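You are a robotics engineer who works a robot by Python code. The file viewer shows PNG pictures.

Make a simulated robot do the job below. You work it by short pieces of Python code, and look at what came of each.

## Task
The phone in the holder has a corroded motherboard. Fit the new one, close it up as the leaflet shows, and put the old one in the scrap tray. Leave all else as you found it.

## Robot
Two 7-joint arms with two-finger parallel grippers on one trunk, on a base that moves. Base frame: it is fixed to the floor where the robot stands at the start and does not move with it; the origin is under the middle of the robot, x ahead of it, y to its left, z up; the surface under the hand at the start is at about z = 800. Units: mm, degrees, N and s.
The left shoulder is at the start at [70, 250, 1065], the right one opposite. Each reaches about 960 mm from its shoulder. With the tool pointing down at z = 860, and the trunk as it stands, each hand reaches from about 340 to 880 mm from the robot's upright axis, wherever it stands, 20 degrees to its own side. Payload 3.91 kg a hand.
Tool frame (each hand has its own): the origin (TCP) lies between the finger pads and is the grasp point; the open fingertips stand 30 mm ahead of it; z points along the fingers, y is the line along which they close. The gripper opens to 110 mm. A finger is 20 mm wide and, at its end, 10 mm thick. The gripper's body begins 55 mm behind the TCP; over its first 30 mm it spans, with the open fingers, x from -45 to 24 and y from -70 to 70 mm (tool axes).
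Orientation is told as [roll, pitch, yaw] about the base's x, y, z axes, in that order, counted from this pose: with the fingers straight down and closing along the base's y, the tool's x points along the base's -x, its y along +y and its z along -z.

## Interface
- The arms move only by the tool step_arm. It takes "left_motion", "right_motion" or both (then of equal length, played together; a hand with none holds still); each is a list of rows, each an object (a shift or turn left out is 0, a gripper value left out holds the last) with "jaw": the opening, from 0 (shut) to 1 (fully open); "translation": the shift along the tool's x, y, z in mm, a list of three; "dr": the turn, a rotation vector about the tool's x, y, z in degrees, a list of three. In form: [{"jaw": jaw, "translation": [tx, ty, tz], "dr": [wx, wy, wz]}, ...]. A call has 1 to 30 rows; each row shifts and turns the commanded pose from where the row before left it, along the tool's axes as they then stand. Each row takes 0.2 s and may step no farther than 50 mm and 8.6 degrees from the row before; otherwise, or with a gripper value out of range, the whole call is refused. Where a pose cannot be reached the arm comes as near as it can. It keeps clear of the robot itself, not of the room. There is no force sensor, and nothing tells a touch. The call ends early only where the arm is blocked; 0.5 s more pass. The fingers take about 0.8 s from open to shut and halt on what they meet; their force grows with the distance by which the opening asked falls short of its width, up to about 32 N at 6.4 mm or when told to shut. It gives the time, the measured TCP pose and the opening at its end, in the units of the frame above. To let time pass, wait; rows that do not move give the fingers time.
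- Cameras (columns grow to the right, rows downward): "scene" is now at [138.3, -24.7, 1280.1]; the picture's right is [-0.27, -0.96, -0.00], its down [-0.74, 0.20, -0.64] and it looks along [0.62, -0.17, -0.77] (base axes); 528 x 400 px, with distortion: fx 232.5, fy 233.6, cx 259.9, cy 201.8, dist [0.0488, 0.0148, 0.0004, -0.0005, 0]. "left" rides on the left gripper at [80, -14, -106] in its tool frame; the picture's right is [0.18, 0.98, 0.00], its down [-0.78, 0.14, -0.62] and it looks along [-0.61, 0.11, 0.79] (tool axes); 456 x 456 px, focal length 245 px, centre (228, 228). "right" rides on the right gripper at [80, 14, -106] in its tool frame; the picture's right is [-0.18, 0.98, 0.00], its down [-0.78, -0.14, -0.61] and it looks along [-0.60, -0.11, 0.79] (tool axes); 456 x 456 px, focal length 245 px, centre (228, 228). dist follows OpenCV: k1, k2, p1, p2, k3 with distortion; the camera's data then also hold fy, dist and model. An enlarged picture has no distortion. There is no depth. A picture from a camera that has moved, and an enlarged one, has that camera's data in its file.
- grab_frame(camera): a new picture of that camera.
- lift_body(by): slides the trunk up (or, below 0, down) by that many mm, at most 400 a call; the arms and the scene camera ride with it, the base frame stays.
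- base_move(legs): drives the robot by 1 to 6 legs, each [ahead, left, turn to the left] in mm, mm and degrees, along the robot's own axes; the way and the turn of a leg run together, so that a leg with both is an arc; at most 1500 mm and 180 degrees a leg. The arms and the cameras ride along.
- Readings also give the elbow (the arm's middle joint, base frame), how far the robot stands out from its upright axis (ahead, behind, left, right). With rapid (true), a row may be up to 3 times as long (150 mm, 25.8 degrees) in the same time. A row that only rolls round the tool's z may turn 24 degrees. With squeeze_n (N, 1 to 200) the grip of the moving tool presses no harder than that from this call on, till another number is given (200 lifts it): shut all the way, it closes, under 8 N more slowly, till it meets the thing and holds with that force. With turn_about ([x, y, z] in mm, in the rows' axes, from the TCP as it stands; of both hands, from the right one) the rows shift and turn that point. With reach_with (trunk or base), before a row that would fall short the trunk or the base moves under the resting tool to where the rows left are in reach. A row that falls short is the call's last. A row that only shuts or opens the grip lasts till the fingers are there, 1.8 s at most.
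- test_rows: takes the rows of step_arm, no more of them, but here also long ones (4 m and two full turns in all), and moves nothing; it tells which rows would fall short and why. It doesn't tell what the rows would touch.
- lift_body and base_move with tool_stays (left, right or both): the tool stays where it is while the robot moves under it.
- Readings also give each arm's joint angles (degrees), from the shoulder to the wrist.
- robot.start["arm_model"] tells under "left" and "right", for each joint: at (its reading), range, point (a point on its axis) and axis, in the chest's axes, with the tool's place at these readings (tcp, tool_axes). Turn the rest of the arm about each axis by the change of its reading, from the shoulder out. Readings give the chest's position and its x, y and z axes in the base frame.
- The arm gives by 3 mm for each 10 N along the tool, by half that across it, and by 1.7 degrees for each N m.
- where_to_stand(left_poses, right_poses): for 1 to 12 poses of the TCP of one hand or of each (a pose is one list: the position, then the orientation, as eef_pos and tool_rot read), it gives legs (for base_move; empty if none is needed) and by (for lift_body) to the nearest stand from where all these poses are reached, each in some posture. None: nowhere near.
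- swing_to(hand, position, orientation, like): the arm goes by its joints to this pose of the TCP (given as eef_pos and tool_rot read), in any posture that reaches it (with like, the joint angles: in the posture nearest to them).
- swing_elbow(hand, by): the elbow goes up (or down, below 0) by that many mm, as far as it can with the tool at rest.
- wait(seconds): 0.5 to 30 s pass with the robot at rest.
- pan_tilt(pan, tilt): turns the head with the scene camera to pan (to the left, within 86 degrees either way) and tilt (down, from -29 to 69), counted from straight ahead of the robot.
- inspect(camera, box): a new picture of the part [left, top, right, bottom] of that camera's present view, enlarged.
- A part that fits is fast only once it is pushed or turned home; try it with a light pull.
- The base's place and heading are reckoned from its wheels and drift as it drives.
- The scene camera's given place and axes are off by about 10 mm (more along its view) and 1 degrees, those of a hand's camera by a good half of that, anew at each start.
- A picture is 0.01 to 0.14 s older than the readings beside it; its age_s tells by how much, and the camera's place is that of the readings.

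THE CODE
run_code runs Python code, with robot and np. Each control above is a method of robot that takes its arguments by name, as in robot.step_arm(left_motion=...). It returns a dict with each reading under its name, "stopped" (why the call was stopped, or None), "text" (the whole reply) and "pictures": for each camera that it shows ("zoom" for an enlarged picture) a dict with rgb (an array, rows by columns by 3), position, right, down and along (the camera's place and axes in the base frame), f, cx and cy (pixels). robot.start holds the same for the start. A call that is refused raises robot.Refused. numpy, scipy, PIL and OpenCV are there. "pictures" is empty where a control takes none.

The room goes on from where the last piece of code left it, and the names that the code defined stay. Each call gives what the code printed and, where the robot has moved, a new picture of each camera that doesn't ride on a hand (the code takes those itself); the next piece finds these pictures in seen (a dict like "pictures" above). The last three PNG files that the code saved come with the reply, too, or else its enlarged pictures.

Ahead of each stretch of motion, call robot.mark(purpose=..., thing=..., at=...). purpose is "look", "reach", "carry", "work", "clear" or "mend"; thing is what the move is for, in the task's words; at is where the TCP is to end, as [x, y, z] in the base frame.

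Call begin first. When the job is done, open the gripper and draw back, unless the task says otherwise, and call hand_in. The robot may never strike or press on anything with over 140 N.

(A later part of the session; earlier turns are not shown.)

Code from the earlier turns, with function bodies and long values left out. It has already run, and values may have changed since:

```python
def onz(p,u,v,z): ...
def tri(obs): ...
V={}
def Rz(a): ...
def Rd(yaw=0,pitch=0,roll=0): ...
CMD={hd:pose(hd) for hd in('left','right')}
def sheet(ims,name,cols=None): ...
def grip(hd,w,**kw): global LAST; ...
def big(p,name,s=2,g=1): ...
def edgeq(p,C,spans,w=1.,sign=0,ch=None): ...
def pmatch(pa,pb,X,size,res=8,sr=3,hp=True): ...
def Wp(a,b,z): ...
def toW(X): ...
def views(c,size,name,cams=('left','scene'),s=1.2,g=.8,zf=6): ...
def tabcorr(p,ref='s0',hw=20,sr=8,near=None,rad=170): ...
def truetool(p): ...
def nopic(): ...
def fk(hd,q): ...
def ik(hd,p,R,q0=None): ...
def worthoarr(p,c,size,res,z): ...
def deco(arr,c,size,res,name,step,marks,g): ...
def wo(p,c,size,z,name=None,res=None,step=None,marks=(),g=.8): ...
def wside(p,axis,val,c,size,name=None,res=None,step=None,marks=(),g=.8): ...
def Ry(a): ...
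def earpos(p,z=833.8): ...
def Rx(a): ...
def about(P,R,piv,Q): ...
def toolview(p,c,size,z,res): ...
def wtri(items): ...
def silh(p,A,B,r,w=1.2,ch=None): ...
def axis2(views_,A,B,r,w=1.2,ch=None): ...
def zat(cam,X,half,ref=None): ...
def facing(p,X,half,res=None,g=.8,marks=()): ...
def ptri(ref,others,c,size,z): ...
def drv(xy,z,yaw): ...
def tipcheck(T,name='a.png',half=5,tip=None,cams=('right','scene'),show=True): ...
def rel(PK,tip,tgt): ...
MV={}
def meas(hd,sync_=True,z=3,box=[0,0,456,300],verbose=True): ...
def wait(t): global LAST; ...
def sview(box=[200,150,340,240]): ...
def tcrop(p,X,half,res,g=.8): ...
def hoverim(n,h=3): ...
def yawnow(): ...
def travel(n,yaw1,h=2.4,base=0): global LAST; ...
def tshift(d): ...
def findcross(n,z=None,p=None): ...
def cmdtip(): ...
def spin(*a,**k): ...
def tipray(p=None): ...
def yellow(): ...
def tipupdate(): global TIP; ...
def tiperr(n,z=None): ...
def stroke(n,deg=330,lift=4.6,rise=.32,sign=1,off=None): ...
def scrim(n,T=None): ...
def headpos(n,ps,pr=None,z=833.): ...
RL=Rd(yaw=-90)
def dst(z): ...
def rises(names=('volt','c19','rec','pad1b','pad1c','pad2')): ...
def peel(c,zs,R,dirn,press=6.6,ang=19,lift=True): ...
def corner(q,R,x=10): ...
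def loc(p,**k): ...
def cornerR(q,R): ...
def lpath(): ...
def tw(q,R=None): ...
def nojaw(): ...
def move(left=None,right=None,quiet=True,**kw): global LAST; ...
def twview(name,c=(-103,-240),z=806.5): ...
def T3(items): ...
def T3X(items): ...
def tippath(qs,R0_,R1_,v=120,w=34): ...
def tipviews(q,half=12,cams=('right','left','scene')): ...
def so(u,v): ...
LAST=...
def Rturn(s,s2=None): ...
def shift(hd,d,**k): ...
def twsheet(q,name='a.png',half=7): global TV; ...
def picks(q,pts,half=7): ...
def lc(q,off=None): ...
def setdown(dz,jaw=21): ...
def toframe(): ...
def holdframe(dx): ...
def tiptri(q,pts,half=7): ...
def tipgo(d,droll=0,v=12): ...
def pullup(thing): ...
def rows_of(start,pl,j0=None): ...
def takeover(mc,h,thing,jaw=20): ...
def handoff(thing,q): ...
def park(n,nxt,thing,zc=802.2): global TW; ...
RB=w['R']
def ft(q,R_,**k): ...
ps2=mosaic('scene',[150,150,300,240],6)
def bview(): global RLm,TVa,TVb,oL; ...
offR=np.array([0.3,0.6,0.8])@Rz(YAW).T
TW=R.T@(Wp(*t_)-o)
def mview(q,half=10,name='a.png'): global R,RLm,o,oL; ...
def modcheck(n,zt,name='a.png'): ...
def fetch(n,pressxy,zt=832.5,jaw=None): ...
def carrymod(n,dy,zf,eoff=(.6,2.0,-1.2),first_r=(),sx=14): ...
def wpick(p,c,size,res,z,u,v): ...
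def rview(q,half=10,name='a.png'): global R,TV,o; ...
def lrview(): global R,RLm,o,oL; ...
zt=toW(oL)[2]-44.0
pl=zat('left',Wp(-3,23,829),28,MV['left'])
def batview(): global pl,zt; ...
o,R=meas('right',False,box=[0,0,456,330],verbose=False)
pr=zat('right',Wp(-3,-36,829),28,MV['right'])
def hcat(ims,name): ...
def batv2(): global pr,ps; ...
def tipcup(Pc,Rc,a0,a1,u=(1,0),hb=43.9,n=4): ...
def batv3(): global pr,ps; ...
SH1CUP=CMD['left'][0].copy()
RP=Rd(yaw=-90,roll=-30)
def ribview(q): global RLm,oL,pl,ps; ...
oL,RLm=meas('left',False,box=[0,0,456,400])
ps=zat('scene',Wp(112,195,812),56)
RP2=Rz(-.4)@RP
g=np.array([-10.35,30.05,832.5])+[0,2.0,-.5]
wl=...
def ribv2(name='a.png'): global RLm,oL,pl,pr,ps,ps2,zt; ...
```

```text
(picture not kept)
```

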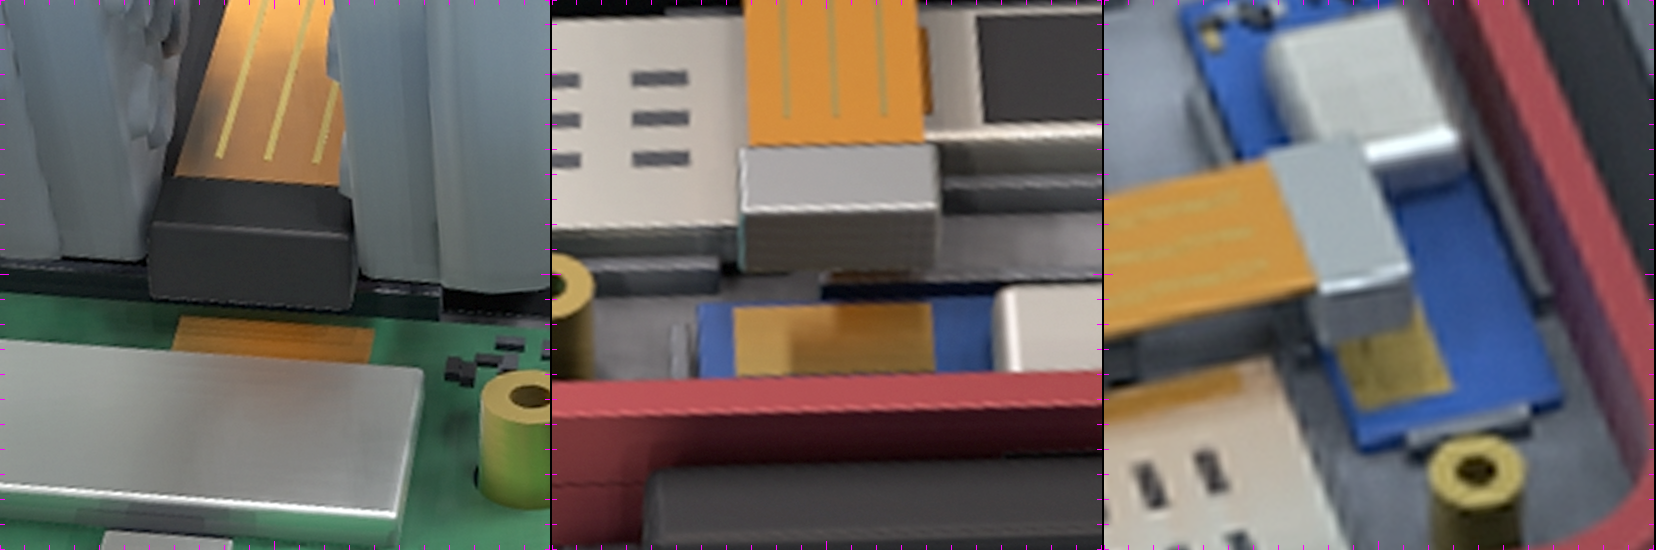

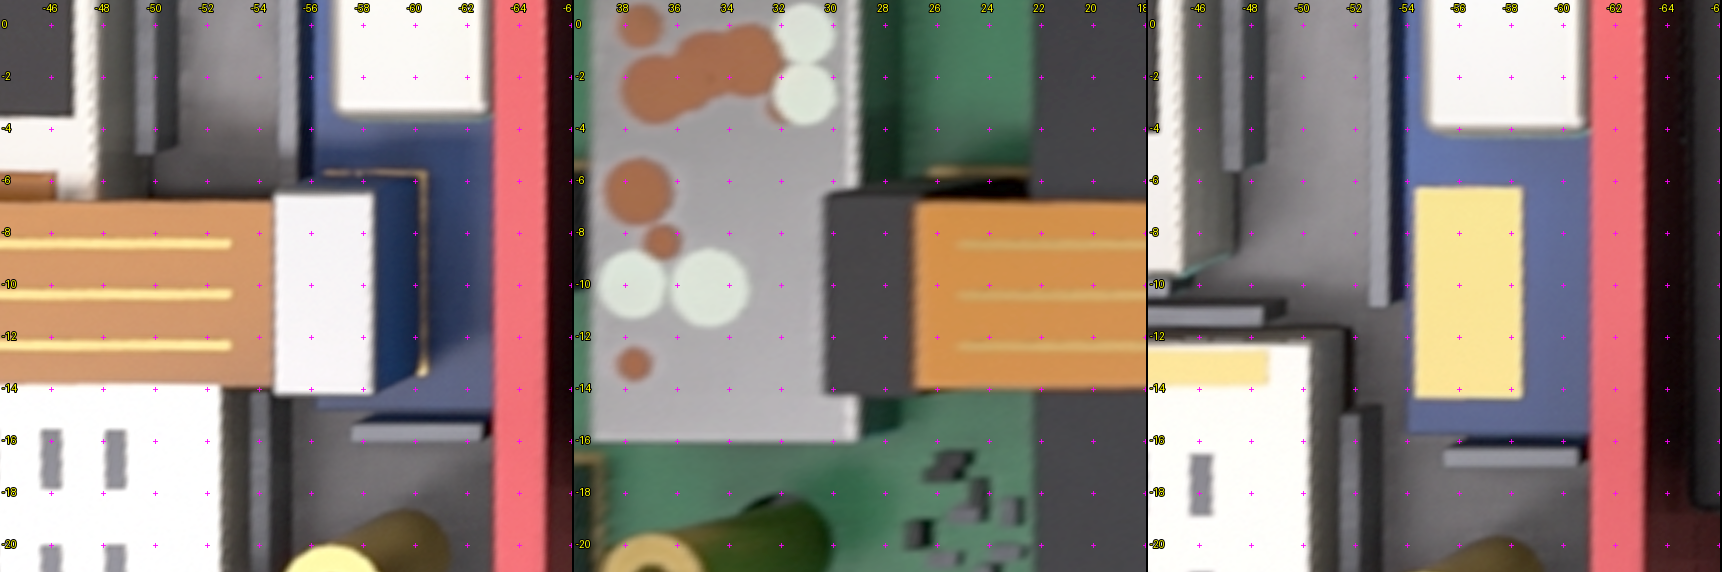

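```python
q=Wp(-10.3,-56.5,830);fr=facing(pr,q,11,res=25)[1];fs=facing(ps,q,11,res=25)[1];fl=facing(pl,Wp(-10.3,28.5,830),11,res=25)[1]
for nm,r_,s_ in [('plug -x-y',(742-552,207),(1409-1104,265)),('plug +x+y',(934-552,143),(1267-1104,151)),('plug -x+y',(741-552,148),(1314-1104,285)),('pad -x+y',(734-552,308),(1338-1104,345))]:
    X,e=tri([fr(*r_),fs(*s_)]);print(nm,toW(X),e)
print('pad R',[toW(onz(*fr(*uv),826.3)).round(2) for uv in ((734-552,308),(932-552,303))])
print('pad S',[toW(onz(*fs(*uv),826.3)).round(2) for uv in ((1358-1104,409),(1453-1104,389))])
print('left plug',zt,[toW(onz(*fl(*uv),zt)).round(2) for uv in ((153,222),(349,232),(165,177))])
print('left pad',[toW(onz(*fl(*uv),826.3)).round(2) for uv in ((180,317),(375,327))])
```

```text
plug -x-y [-13.63 -56.74 834.01] [0.03 0.03]
plug +x+y [ -5.93 -53.17 833.91] [0.05 0.05]
plug -x+y [-13.5  -52.92 833.82] [0.15 0.15]
pad -x+y [-13.07 -54.81 827.87] [1.27 1.27]
pad R [array([-13.99, -54.41, 826.3 ]), array([ -5.94, -54.37, 826.3 ])]
pad S [array([-13.79, -54.55, 826.3 ]), array([-13.91, -58.5 , 826.3 ])]
left plug 833.8046318194716 [array([ -5.91,  31.46, 833.8 ]), array([-13.57,  31.24, 833.8 ]), array([ -5.83,  27.88, 833.8 ])]
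left pad [array([ -6.09,  26.25, 826.3 ]), array([-14.12,  25.99, 826.3 ])]
at 660 s; pictures: none, as the robot has not moved
```

```python
robot.mark(purpose='carry',thing='ribbon',at=shift('left',(-.3,-1.35,-3.1))['p'].tolist())
move(left=[shift('left',(-.3,-1.35,-1.5),v=10),shift('left',(-.3,-1.35,-3.1),v=8)])
ribv2()
```

```text
meas left [-10.    35.85 859.74] err [ 0.61 -1.19 -0.14] [ 0.07 -0.02 -0.02]
corner [-10.03  29.55 828.75] 6.9
at 661 s; pictures: scene, z.png, a.png
```

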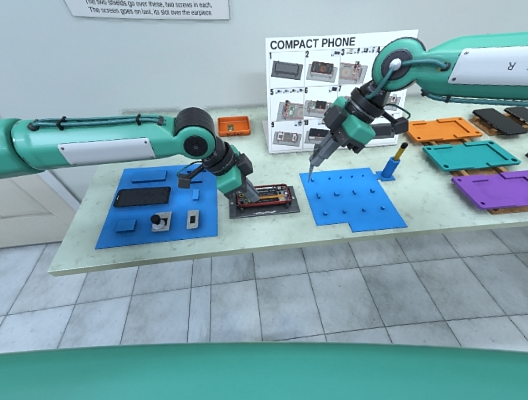

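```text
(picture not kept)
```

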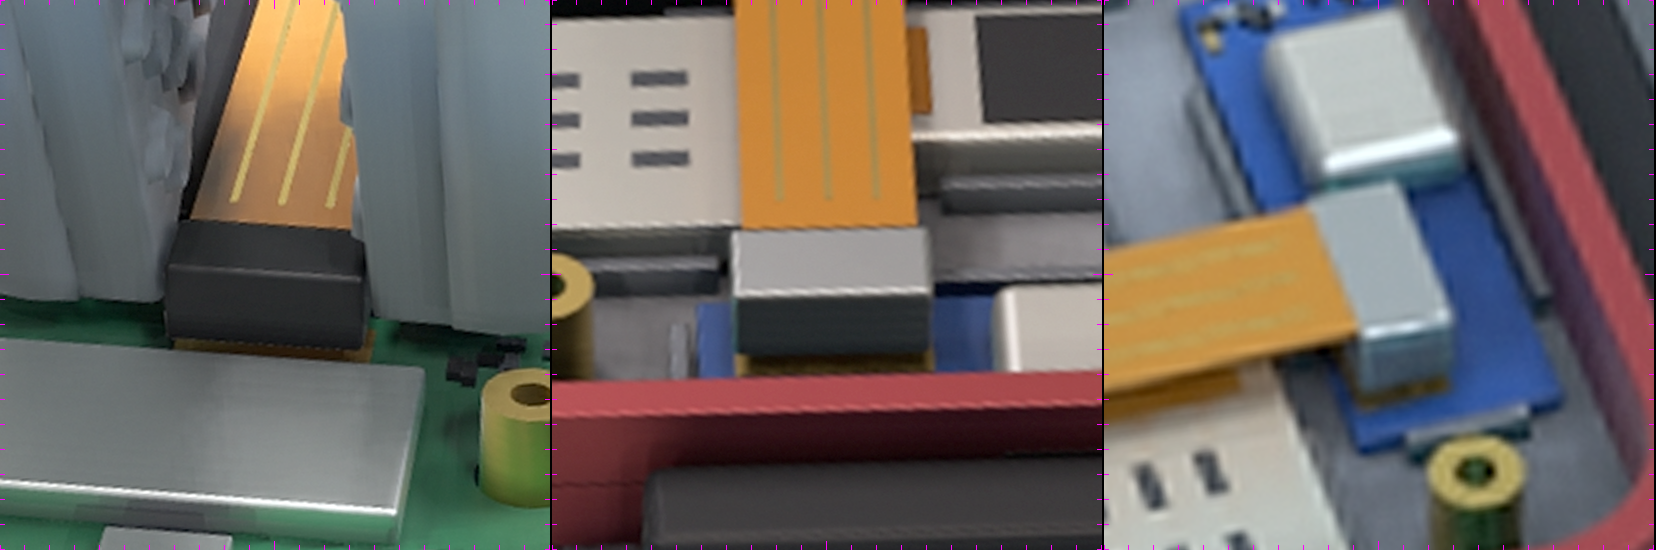

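```python
pxy=(-10.4,-55.6)
wr=[dict(p=tw((pxy[0]+1,pxy[1]-8,848),RB)['p']+offR,R=RB,v=90),dict(p=tw((*pxy,842),RB)['p']+offR,v=50),dict(p=tw((*pxy,833.5),RB)['p']+offR,v=30)]
robot.mark(purpose='work',thing='ribbon',at=shift('left',(0,.3,-2.4))['p'].tolist())
move(left=[shift('left',(0,.3,-.5),t=.2),shift('left',(0,.3,-2.4),v=6)],right=wr)
ribv2();print(toW(o+R@TW))
o,R=truetool(MV['right']);print(toW(o+R@TW))
```

```text
meas left [-10.    36.47 858.32] err [ 0.61 -0.87  0.84] [-0.05 -0.05 -0.07]
corner [-10.02  30.11 827.35] 6.9
[  7.6   28.56 826.83]
[-10.47 -56.89 834.04]
at 663 s; pictures: scene, z.png, a.png
```

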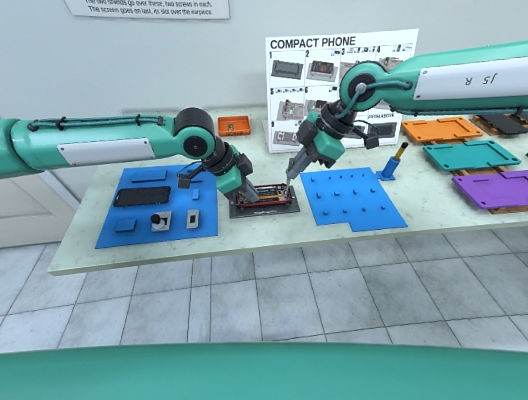

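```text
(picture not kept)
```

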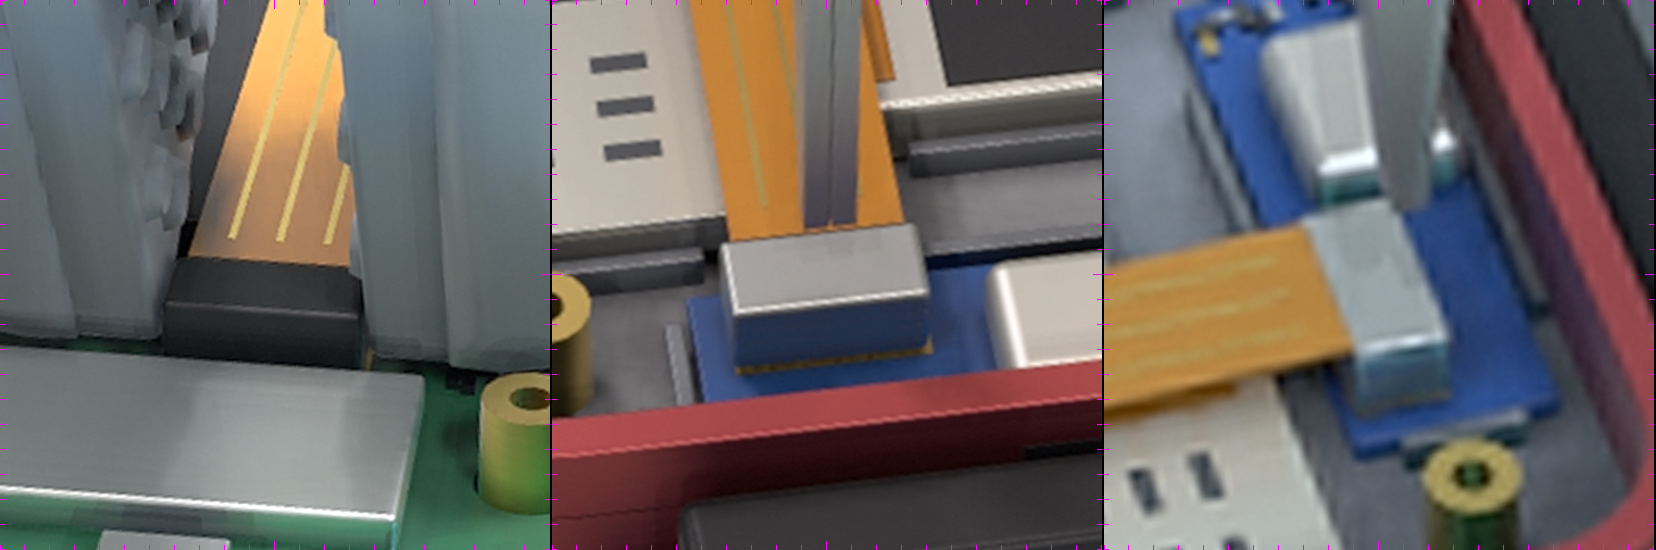

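```python
robot.mark(purpose='work',thing='ribbon',at=shift('right',(.3,.8,-7.4))['p'].tolist())
move(right=[shift('right',(.3,.8,-3),v=20),shift('right',(.3,.8,-7.4),v=9)])
ribv2('b.png');o,R=truetool(MV['right']);print(toW(o+R@TW))
```

```text
meas left [-10.07  36.44 858.75] err [ 0.53 -0.9   1.27] [ 0.02 -0.1  -0.02]
corner [-10.06  30.11 827.76] 6.9
[-10.51 -56.19 829.04]
at 664 s; pictures: scene, z.png, b.png
```

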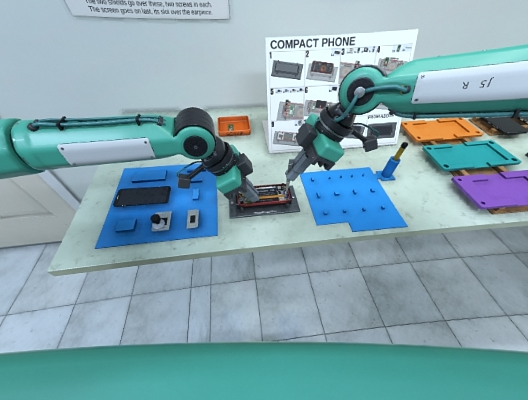

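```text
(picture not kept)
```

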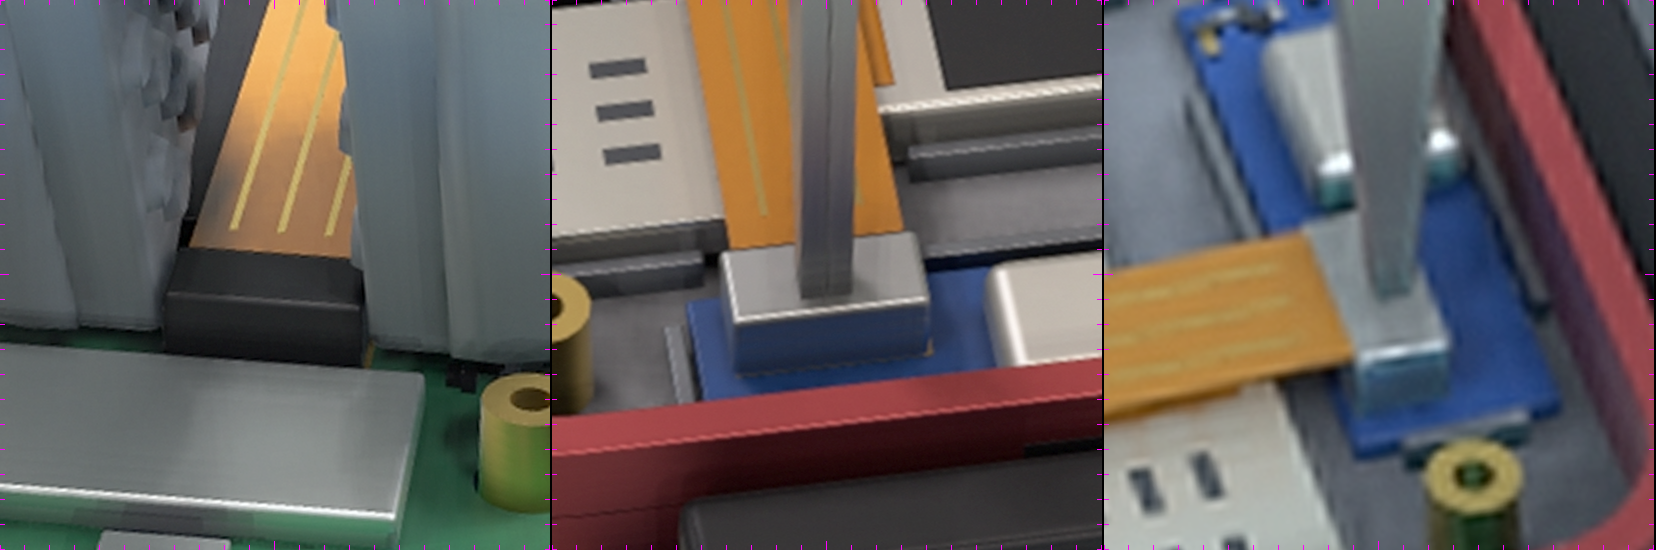

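```python
robot.mark(purpose='work',thing='ribbon: light pull',at=shift('left',(0,0,4))['p'].tolist())
move(left=[dict(p=CMD['left'][0],t=.4),shift('left',(0,0,4),v=8)],squeeze_n=1)
print(LAST['left_width'],LAST['right_width'])
ribv2('b.png');o,R=truetool(MV['right']);print(toW(o+R@TW))
```

```text
6.9 1.7
meas left [-10.17  36.25 861.4 ] err [ 0.43 -1.09 -0.08] [ 0.07 -0.02  0.01]
corner [-10.21  29.95 830.42] 6.9
[-10.43 -56.3  829.2 ]
at 665 s; pictures: scene, z.png, b.png
```

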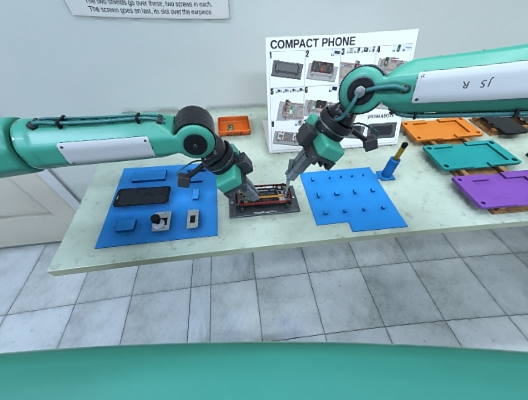

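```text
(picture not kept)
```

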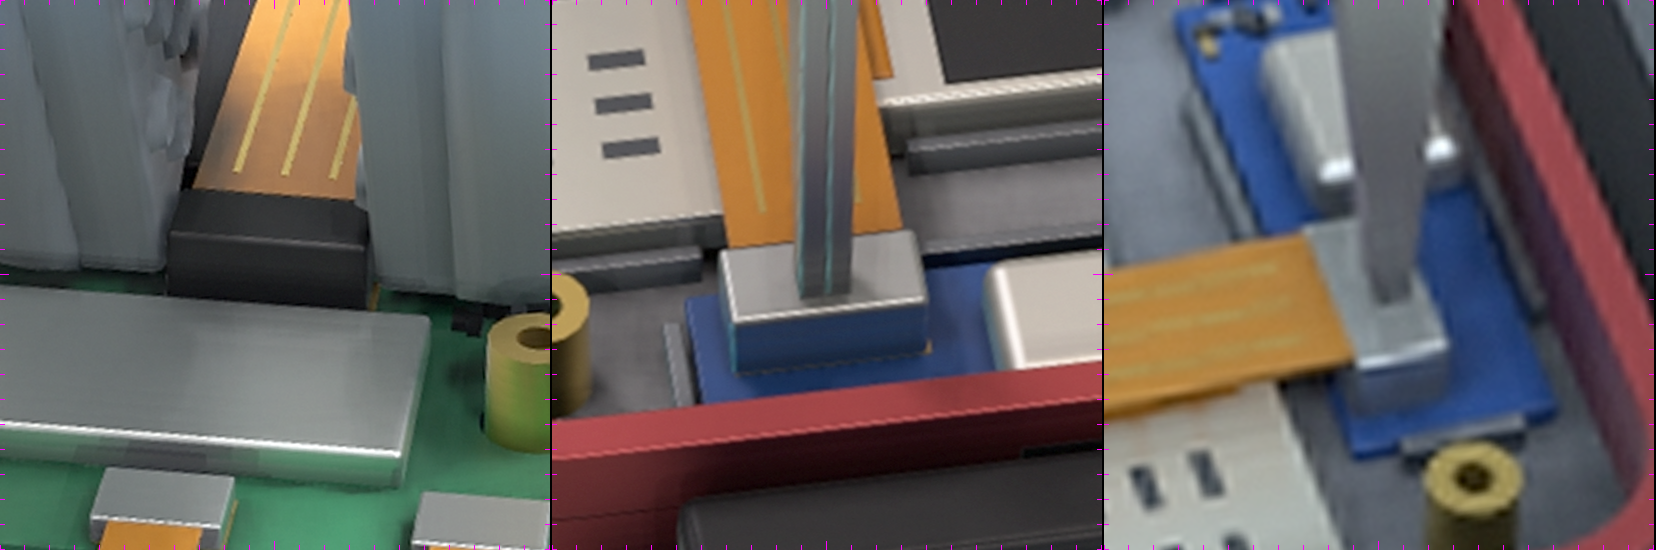

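```python
robot.mark(purpose='clear',thing='ribbon',at=shift('left',(0,0,-2.9))['p'].tolist())
move(left=[shift('left',(0,0,-2.9),v=8)])
grip('left',13,squeeze_n=12)
pc=toW(SH1CUP)
wl=[shift('left',(0,2,16),v=45),dict(p=Wp(-22,90,888),R=Rd(yaw=-90,roll=-22),v=130,jaw=20),dict(p=Wp(-46,215,888),R=RL,v=170,jaw=34),dict(p=Wp(pc[0],pc[1]-8,878),v=110,jaw=34),dict(p=Wp(pc[0],pc[1]-.5,868),v=50),dict(p=Wp(pc[0],pc[1]-.5,853.6),v=35)]
pxy=(-10.4,29.3)
wr=[shift('right',(0,0,12),v=30),dict(p=shift('right',(0,0,14))['p'],t=.4),dict(p=tw((pxy[0],pxy[1]-8,846),RB)['p']+offR,R=RB,v=90),dict(p=tw((*pxy,841),RB)['p']+offR,v=50),dict(p=tw((*pxy,833.5),RB)['p']+offR,v=30)]
robot.mark(purpose='reach',thing='suction cup on the upper shield',at=wl[-1]['p'].tolist())
move(left=wl,right=wr)
oL,RLm=meas('left',False,box=[0,0,456,400])
rview((-10.3,28.5,829))
hcat([wo(MV['left'],(-40,250),(70,70),810.35,res=11)],'b.png')
```

```text
left at [ 506.05 -196.22  858.83] rpy [  0.   -30.03 -83.78] err [-2.36 -4.37  0.25] [-0.03 -0.   -0.07] | read-cam [ 2.5   1.48 -0.88] w 13.0 q [84, 35, -89, 115, 86, -60, -5]
no landmarks
meas left [-49.56 255.36 852.67] err [-0.46 -2.64 -0.93] [ 0.06 -0.18  0.14]
R tip [-10.5   28.56 832.9 ]
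at 670 s; pictures: scene, z.png, a.png, b.png
```

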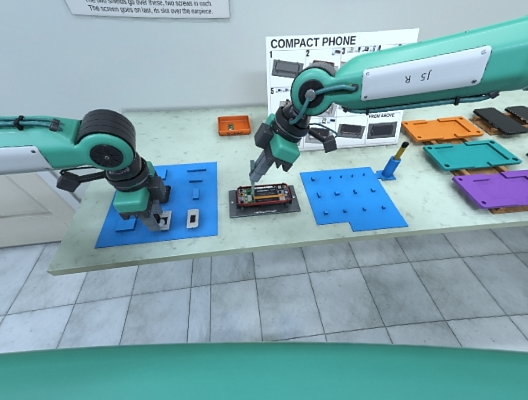

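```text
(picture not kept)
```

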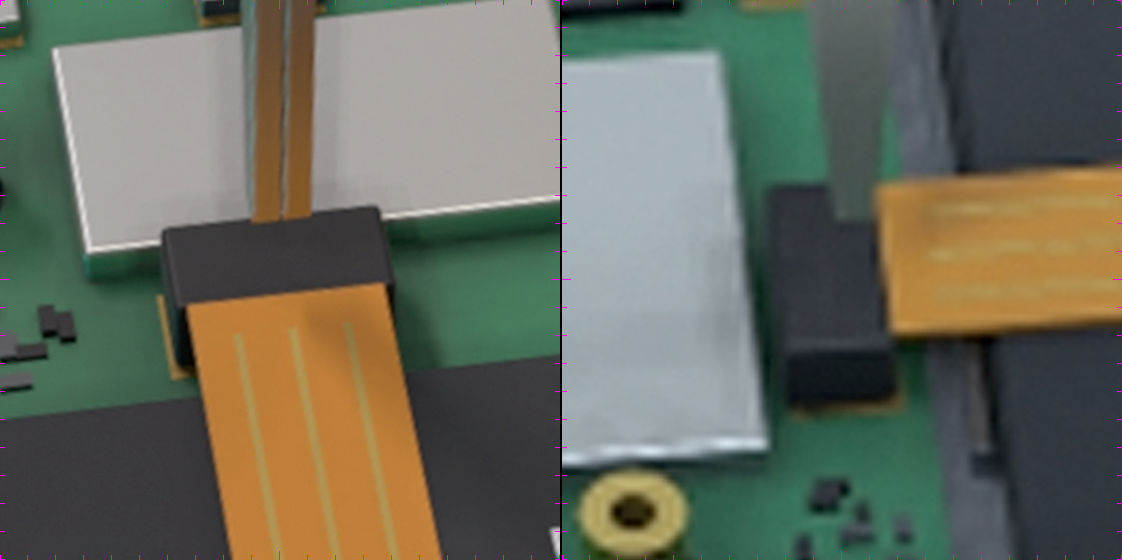

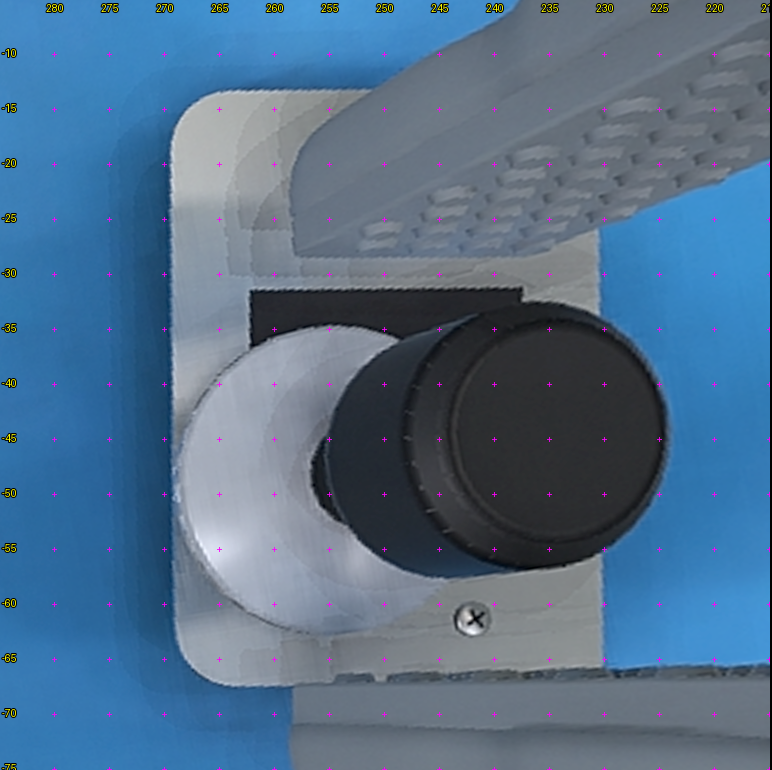

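```python
robot.mark(purpose='work',thing='ribbon',at=shift('right',(0,.5,-6.2))['p'].tolist())
move(right=[shift('right',(0,.5,-2),v=20),shift('right',(0,.5,-6.2),v=9)],left=[shift('left',(.6,0,0),t=.2)])
robot.mark(purpose='reach',thing='suction cup on the upper shield',at=CMD['left'][0].tolist())
grip('left',0,squeeze_n=32)
oL,RLm=meas('left',False,box=[0,0,456,400])
rview((-10.3,28.5,829))
hcat([wo(MV['left'],(-40,250),(70,70),810.35,res=11),wo(V['l_sh1'],(0,44),(70,70),830.8,res=11)],'b.png')
```

```text
left at [443.56  19.43 851.84] rpy [  0.14   0.03 -83.16] err [-1.47 -3.45 -1.76] [ 0.04 -0.13  0.14] | read-cam [0.19 0.33 1.2 ] w 18.4 q [94, 56, -98, 128, 88, -85, -10]
meas left [-49.2  255.31 852.21] err [-0.7  -2.69 -1.39] [ 0.03 -0.14  0.14]
R tip [-10.28  28.94 828.9 ]
at 672 s; pictures: scene, z.png, a.png, b.png
```

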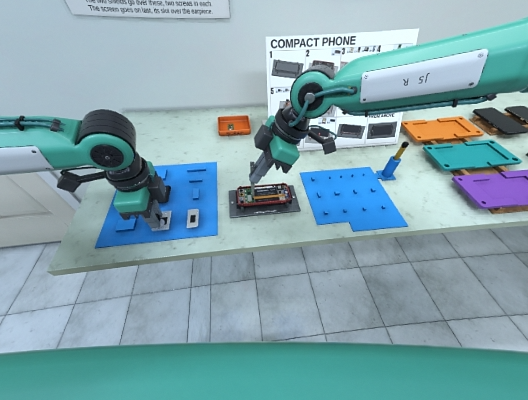

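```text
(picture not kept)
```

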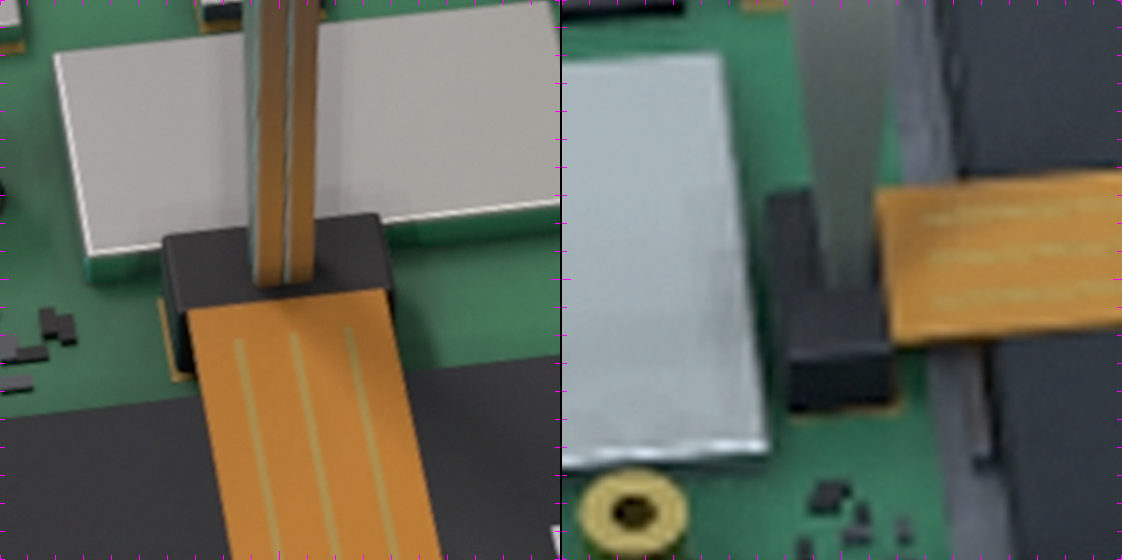

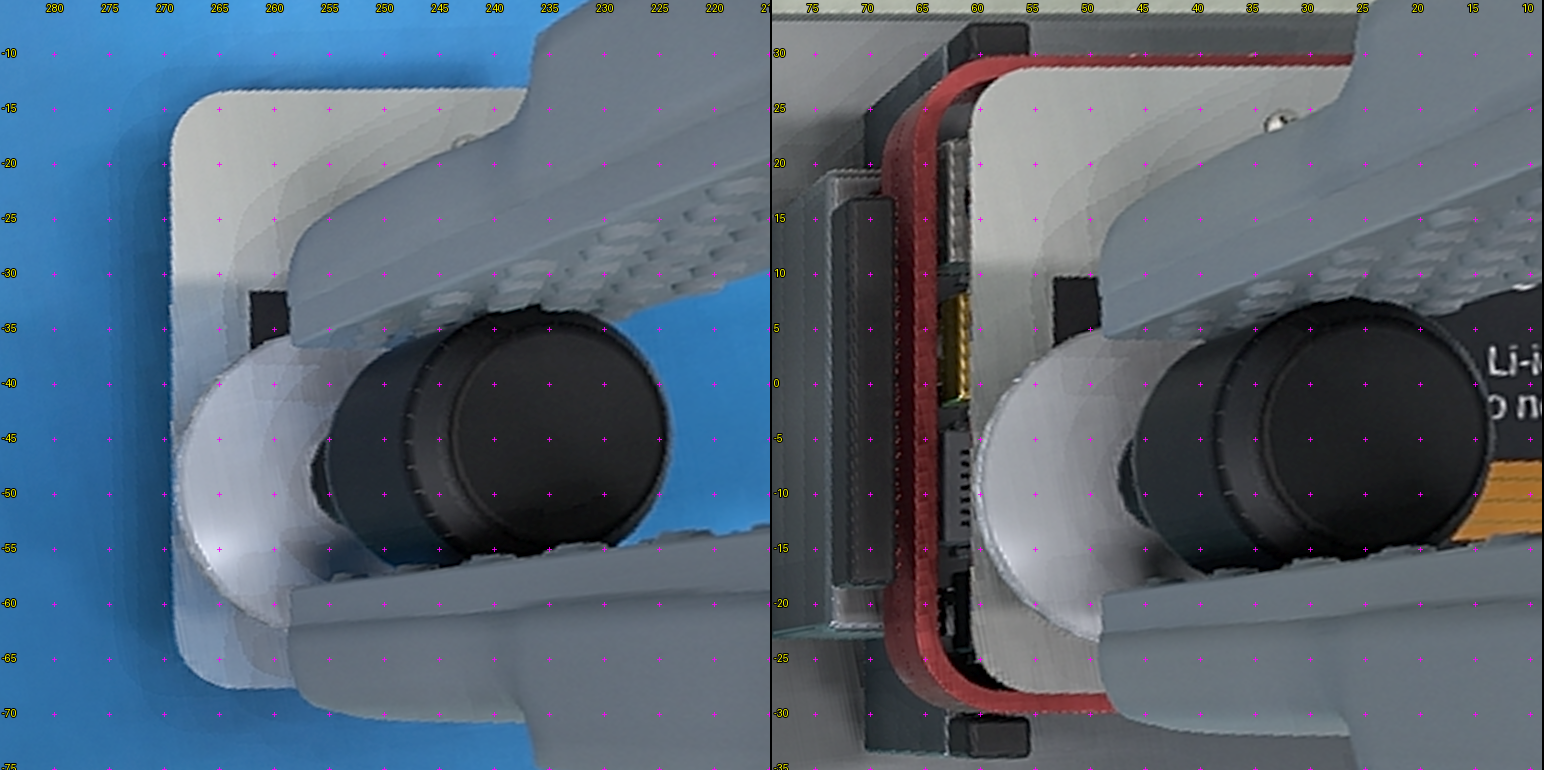

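```python
robot.mark(purpose='work',thing='suction cup on the upper shield',at=shift('left',(0,0,-3.5))['p'].tolist())
move(left=[shift('left',(0,0,-3.6),v=14)],right=[shift('right',(0,0,6),v=25)])
robot.mark(purpose='carry',thing='upper shield',at=shift('left',(0,0,16))['p'].tolist())
move(left=[shift('left',(0,0,16),v=25)],right=[shift('right',(0,0,8),v=40),dict(**tw((14,-60,856),RB),v=130)])
oL,RLm=meas('left',False,box=[0,0,456,400]);o,R=meas('right',False,box=[0,0,456,330],verbose=False)
sview([100,130,260,250]);ps=zat('scene',Wp(-40,250,822),40);ps['delta']=MV['scene']['delta'];pr=zat('right',Wp(-40,245,822),36,MV['right']);nopic()
zt=toW(oL)[2]-41.9
hcat([wo(MV['left'],(-40,250),(70,60),zt,res=9),facing(ps,Wp(-40,250,822),35,res=9)[0],facing(pr,Wp(-40,245,822),35,res=9)[0]],'b.png')
```

```text
meas left [-49.01 255.55 864.98] err [-0.51 -2.45 -1.02] [-0.08 -0.22  0.06]
at 674 s; pictures: scene, z.png, b.png
```

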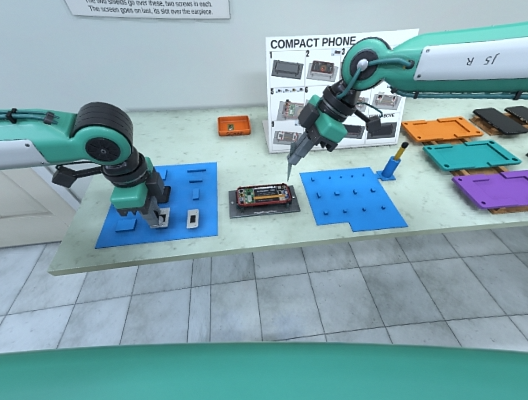

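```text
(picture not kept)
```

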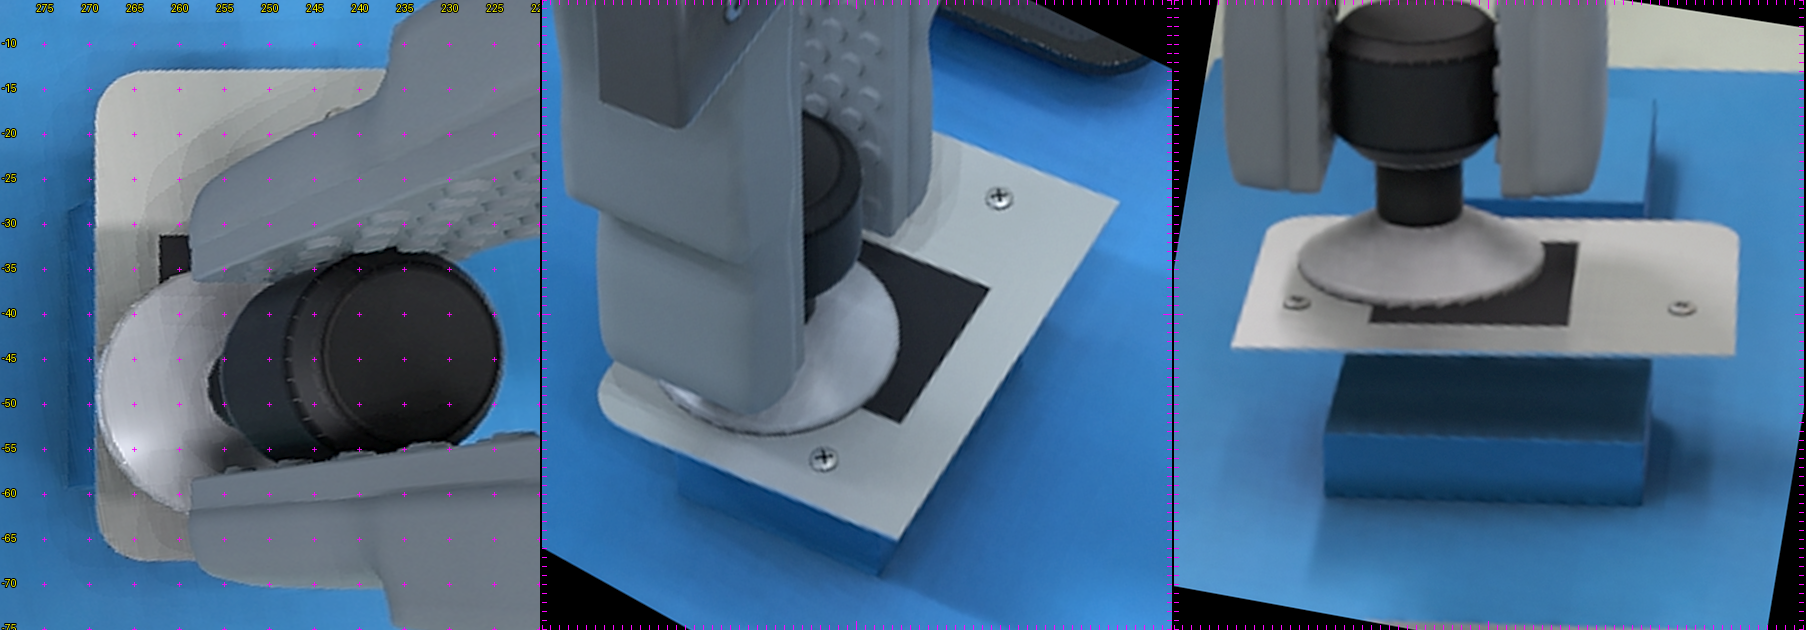

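```python
g=np.array([-8.8,49.55,878.5])+[0.2,2.1,-.2]
wl=[dict(p=Wp(-44,230,884),v=100),dict(p=Wp(g[0]-6,g[1]+50,896),v=160),dict(p=Wp(g[0],g[1]+6,893),v=100),dict(p=Wp(g[0],g[1],887),v=45),dict(p=Wp(*g),v=20)]
robot.mark(purpose='carry',thing='upper shield',at=wl[-1]['p'].tolist())
move(left=wl)
def shv(c,half=36):
    global oL,RLm,o,R,pl,pr,ps
    oL,RLm=meas('left',False,box=[0,0,456,400]);o,R=meas('right',False,box=[0,0,456,330],verbose=False);sview([200,140,340,240])
    q=Wp(*c,833);pl=zat('left',q,half,MV['left']);pr=zat('right',q,half,MV['right']);ps=zat('scene',q,half);ps['delta']=MV['scene']['delta'];nopic()
shv((0,44))
zt=toW(oL)[2]-41.9;print(zt)
hcat([wo(p,(0,44),(66,48),zt,res=12) for p in (pl,pr,ps)],'a.png')
hcat([wo(p,(0,44),(66,48),831.8,res=12) for p in (pl,pr,ps)],'b.png')
```

```text
meas left [ -8.27  50.91 878.72] err [ 0.33 -0.74  0.42] [ 0.02 -0.19  0.1 ]
836.8194463580551
at 678 s; pictures: scene, z.png, a.png, b.png
```

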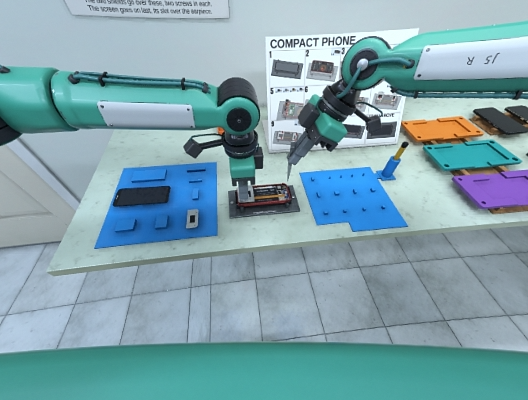

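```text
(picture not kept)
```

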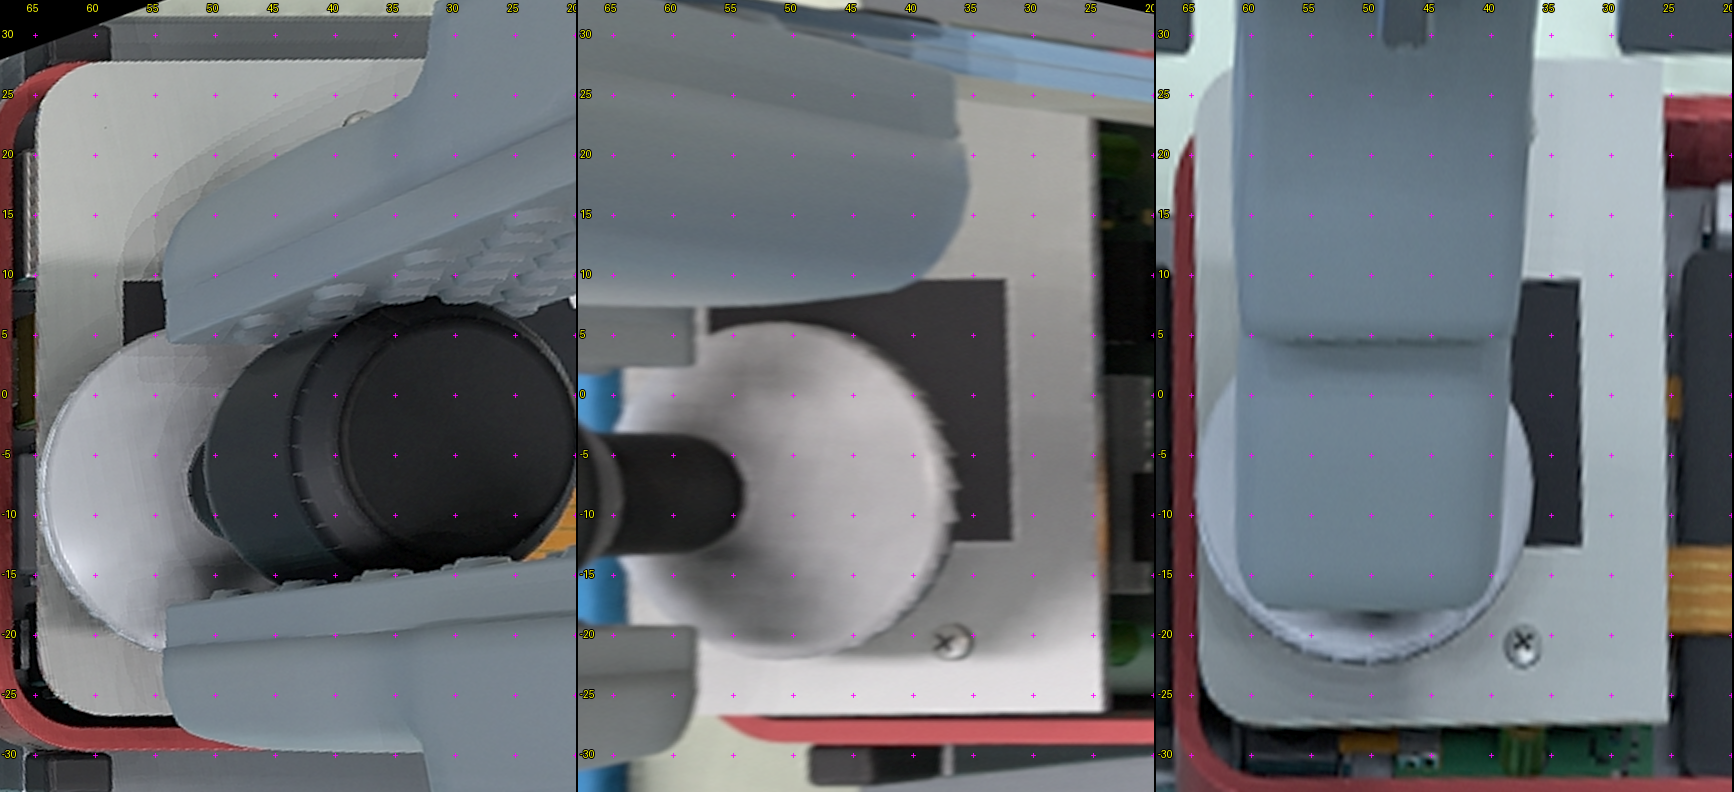

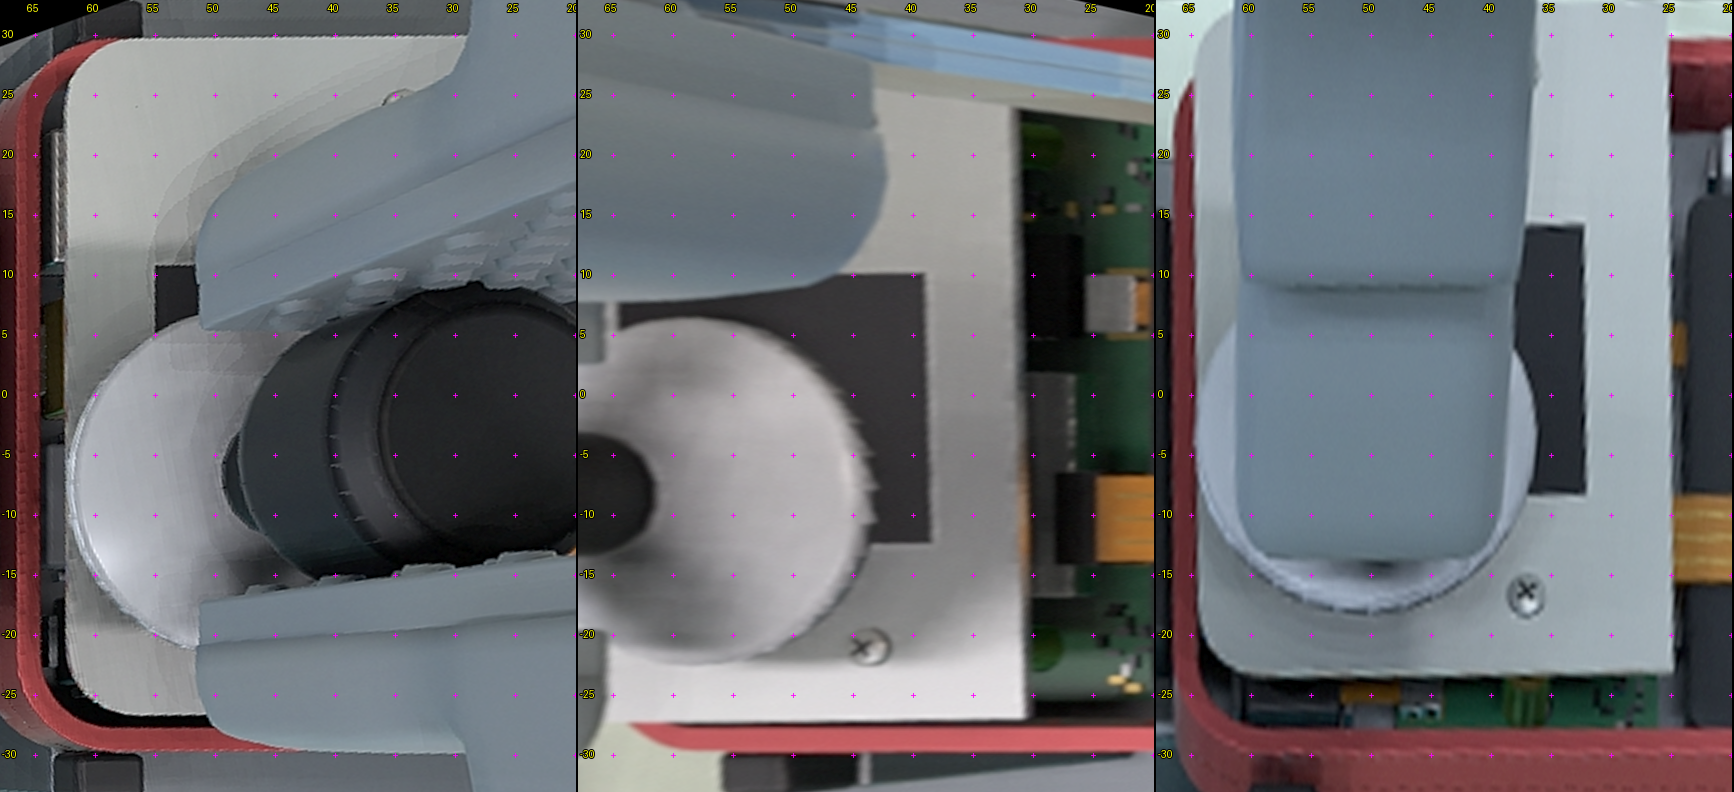

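```python
def phoneoff(ps_,ref=None,pts=((8,10,829.45),(8,-22,829.45),(-20,10,829.45),(-20,-22,829.45))):
    ref=ref or V['s_open2'];out=[]
    for q in pts:
        X,c=pmatch(ref,ps_,Wp(*q),(14,14),res=8,sr=2);out.append([*(toW(X)-q)[:2].round(2),round(float(c),2)])
    return np.array(out)
pS=zat('scene',Wp(0,0,830),72);pS['delta']=MV['scene']['delta'];nopic()
print(phoneoff(pS));print(phoneoff(MV['right'],V['r_open2']))
hcat([wo(pS,(0,55),(66,30),831.8,res=13),wo(V['s_open2'],(0,55),(66,30),831.8,res=13),wo(pS,(0,-55),(66,30),831.8,res=13),wo(V['s_open2'],(0,-55),(66,30),831.8,res=13)],'a.png')
```

```text
[[ 0.03  0.25  0.99]
 [ 0.02  0.14  0.98]
 [ 0.05  0.21  0.97]
 [-0.    0.05  0.98]]
[[-0.07  0.16  0.91]
 [ 0.06  0.16  0.93]
 [ 0.    0.17  0.91]
 [ 0.08  0.03  0.95]]
at 678 s; pictures: z.png, a.png
```

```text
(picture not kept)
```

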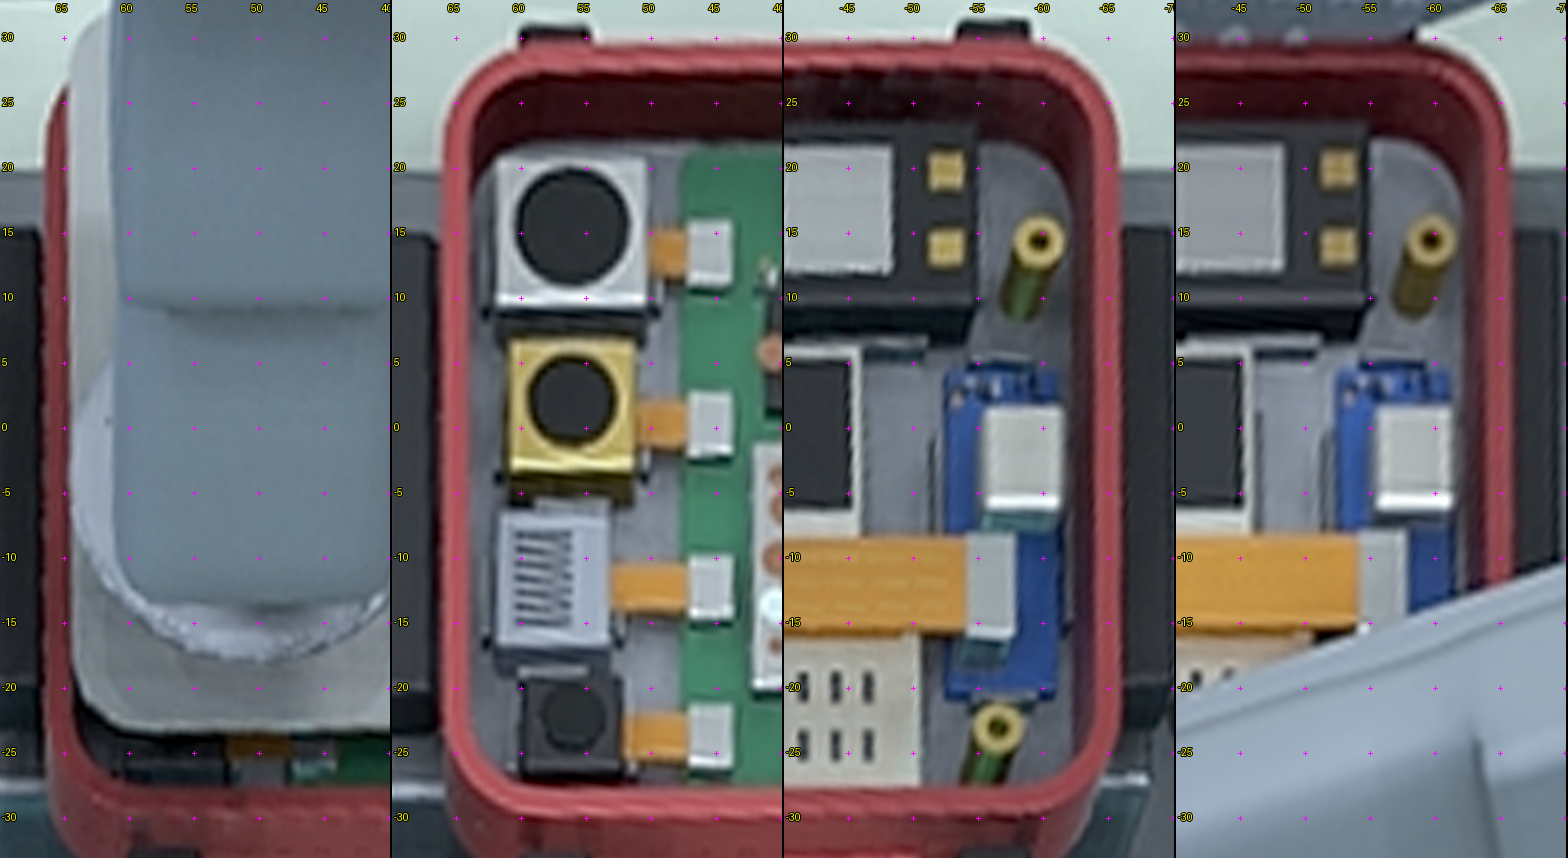

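```python
robot.mark(purpose='carry',thing='upper shield',at=shift('left',(-.55,-.8,-3))['p'].tolist())
move(left=[shift('left',(-.55,-.7,-1.5),v=10),shift('left',(-.55,-.7,-3.0),v=8)])
shv((0,44))
zt=toW(oL)[2]-42.6;print(zt)
hcat([wo(p,(0,44),(66,48),zt,res=12) for p in (pl,pr,ps)],'a.png')
hcat([wo(ps,(-23,36),(14,26),zt,res=30),wo(pr,(-23,30),(14,16),zt,res=30),wo(pl,(-23,60),(14,16),zt,res=30)],'b.png')
```

```text
meas left [ -8.83  49.4  875.11] err [ 0.32 -1.55 -0.19] [ 0.16 -0.29  0.11]
832.5051590486645
at 679 s; pictures: scene, z.png, a.png, b.png
```

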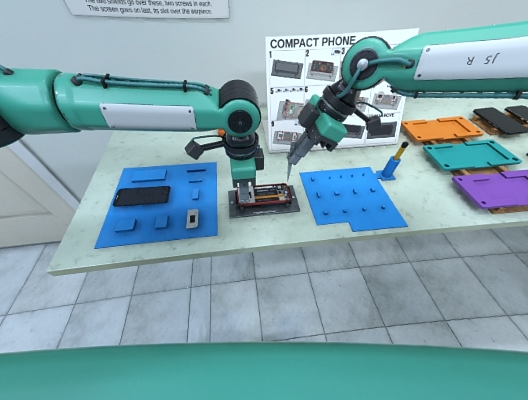

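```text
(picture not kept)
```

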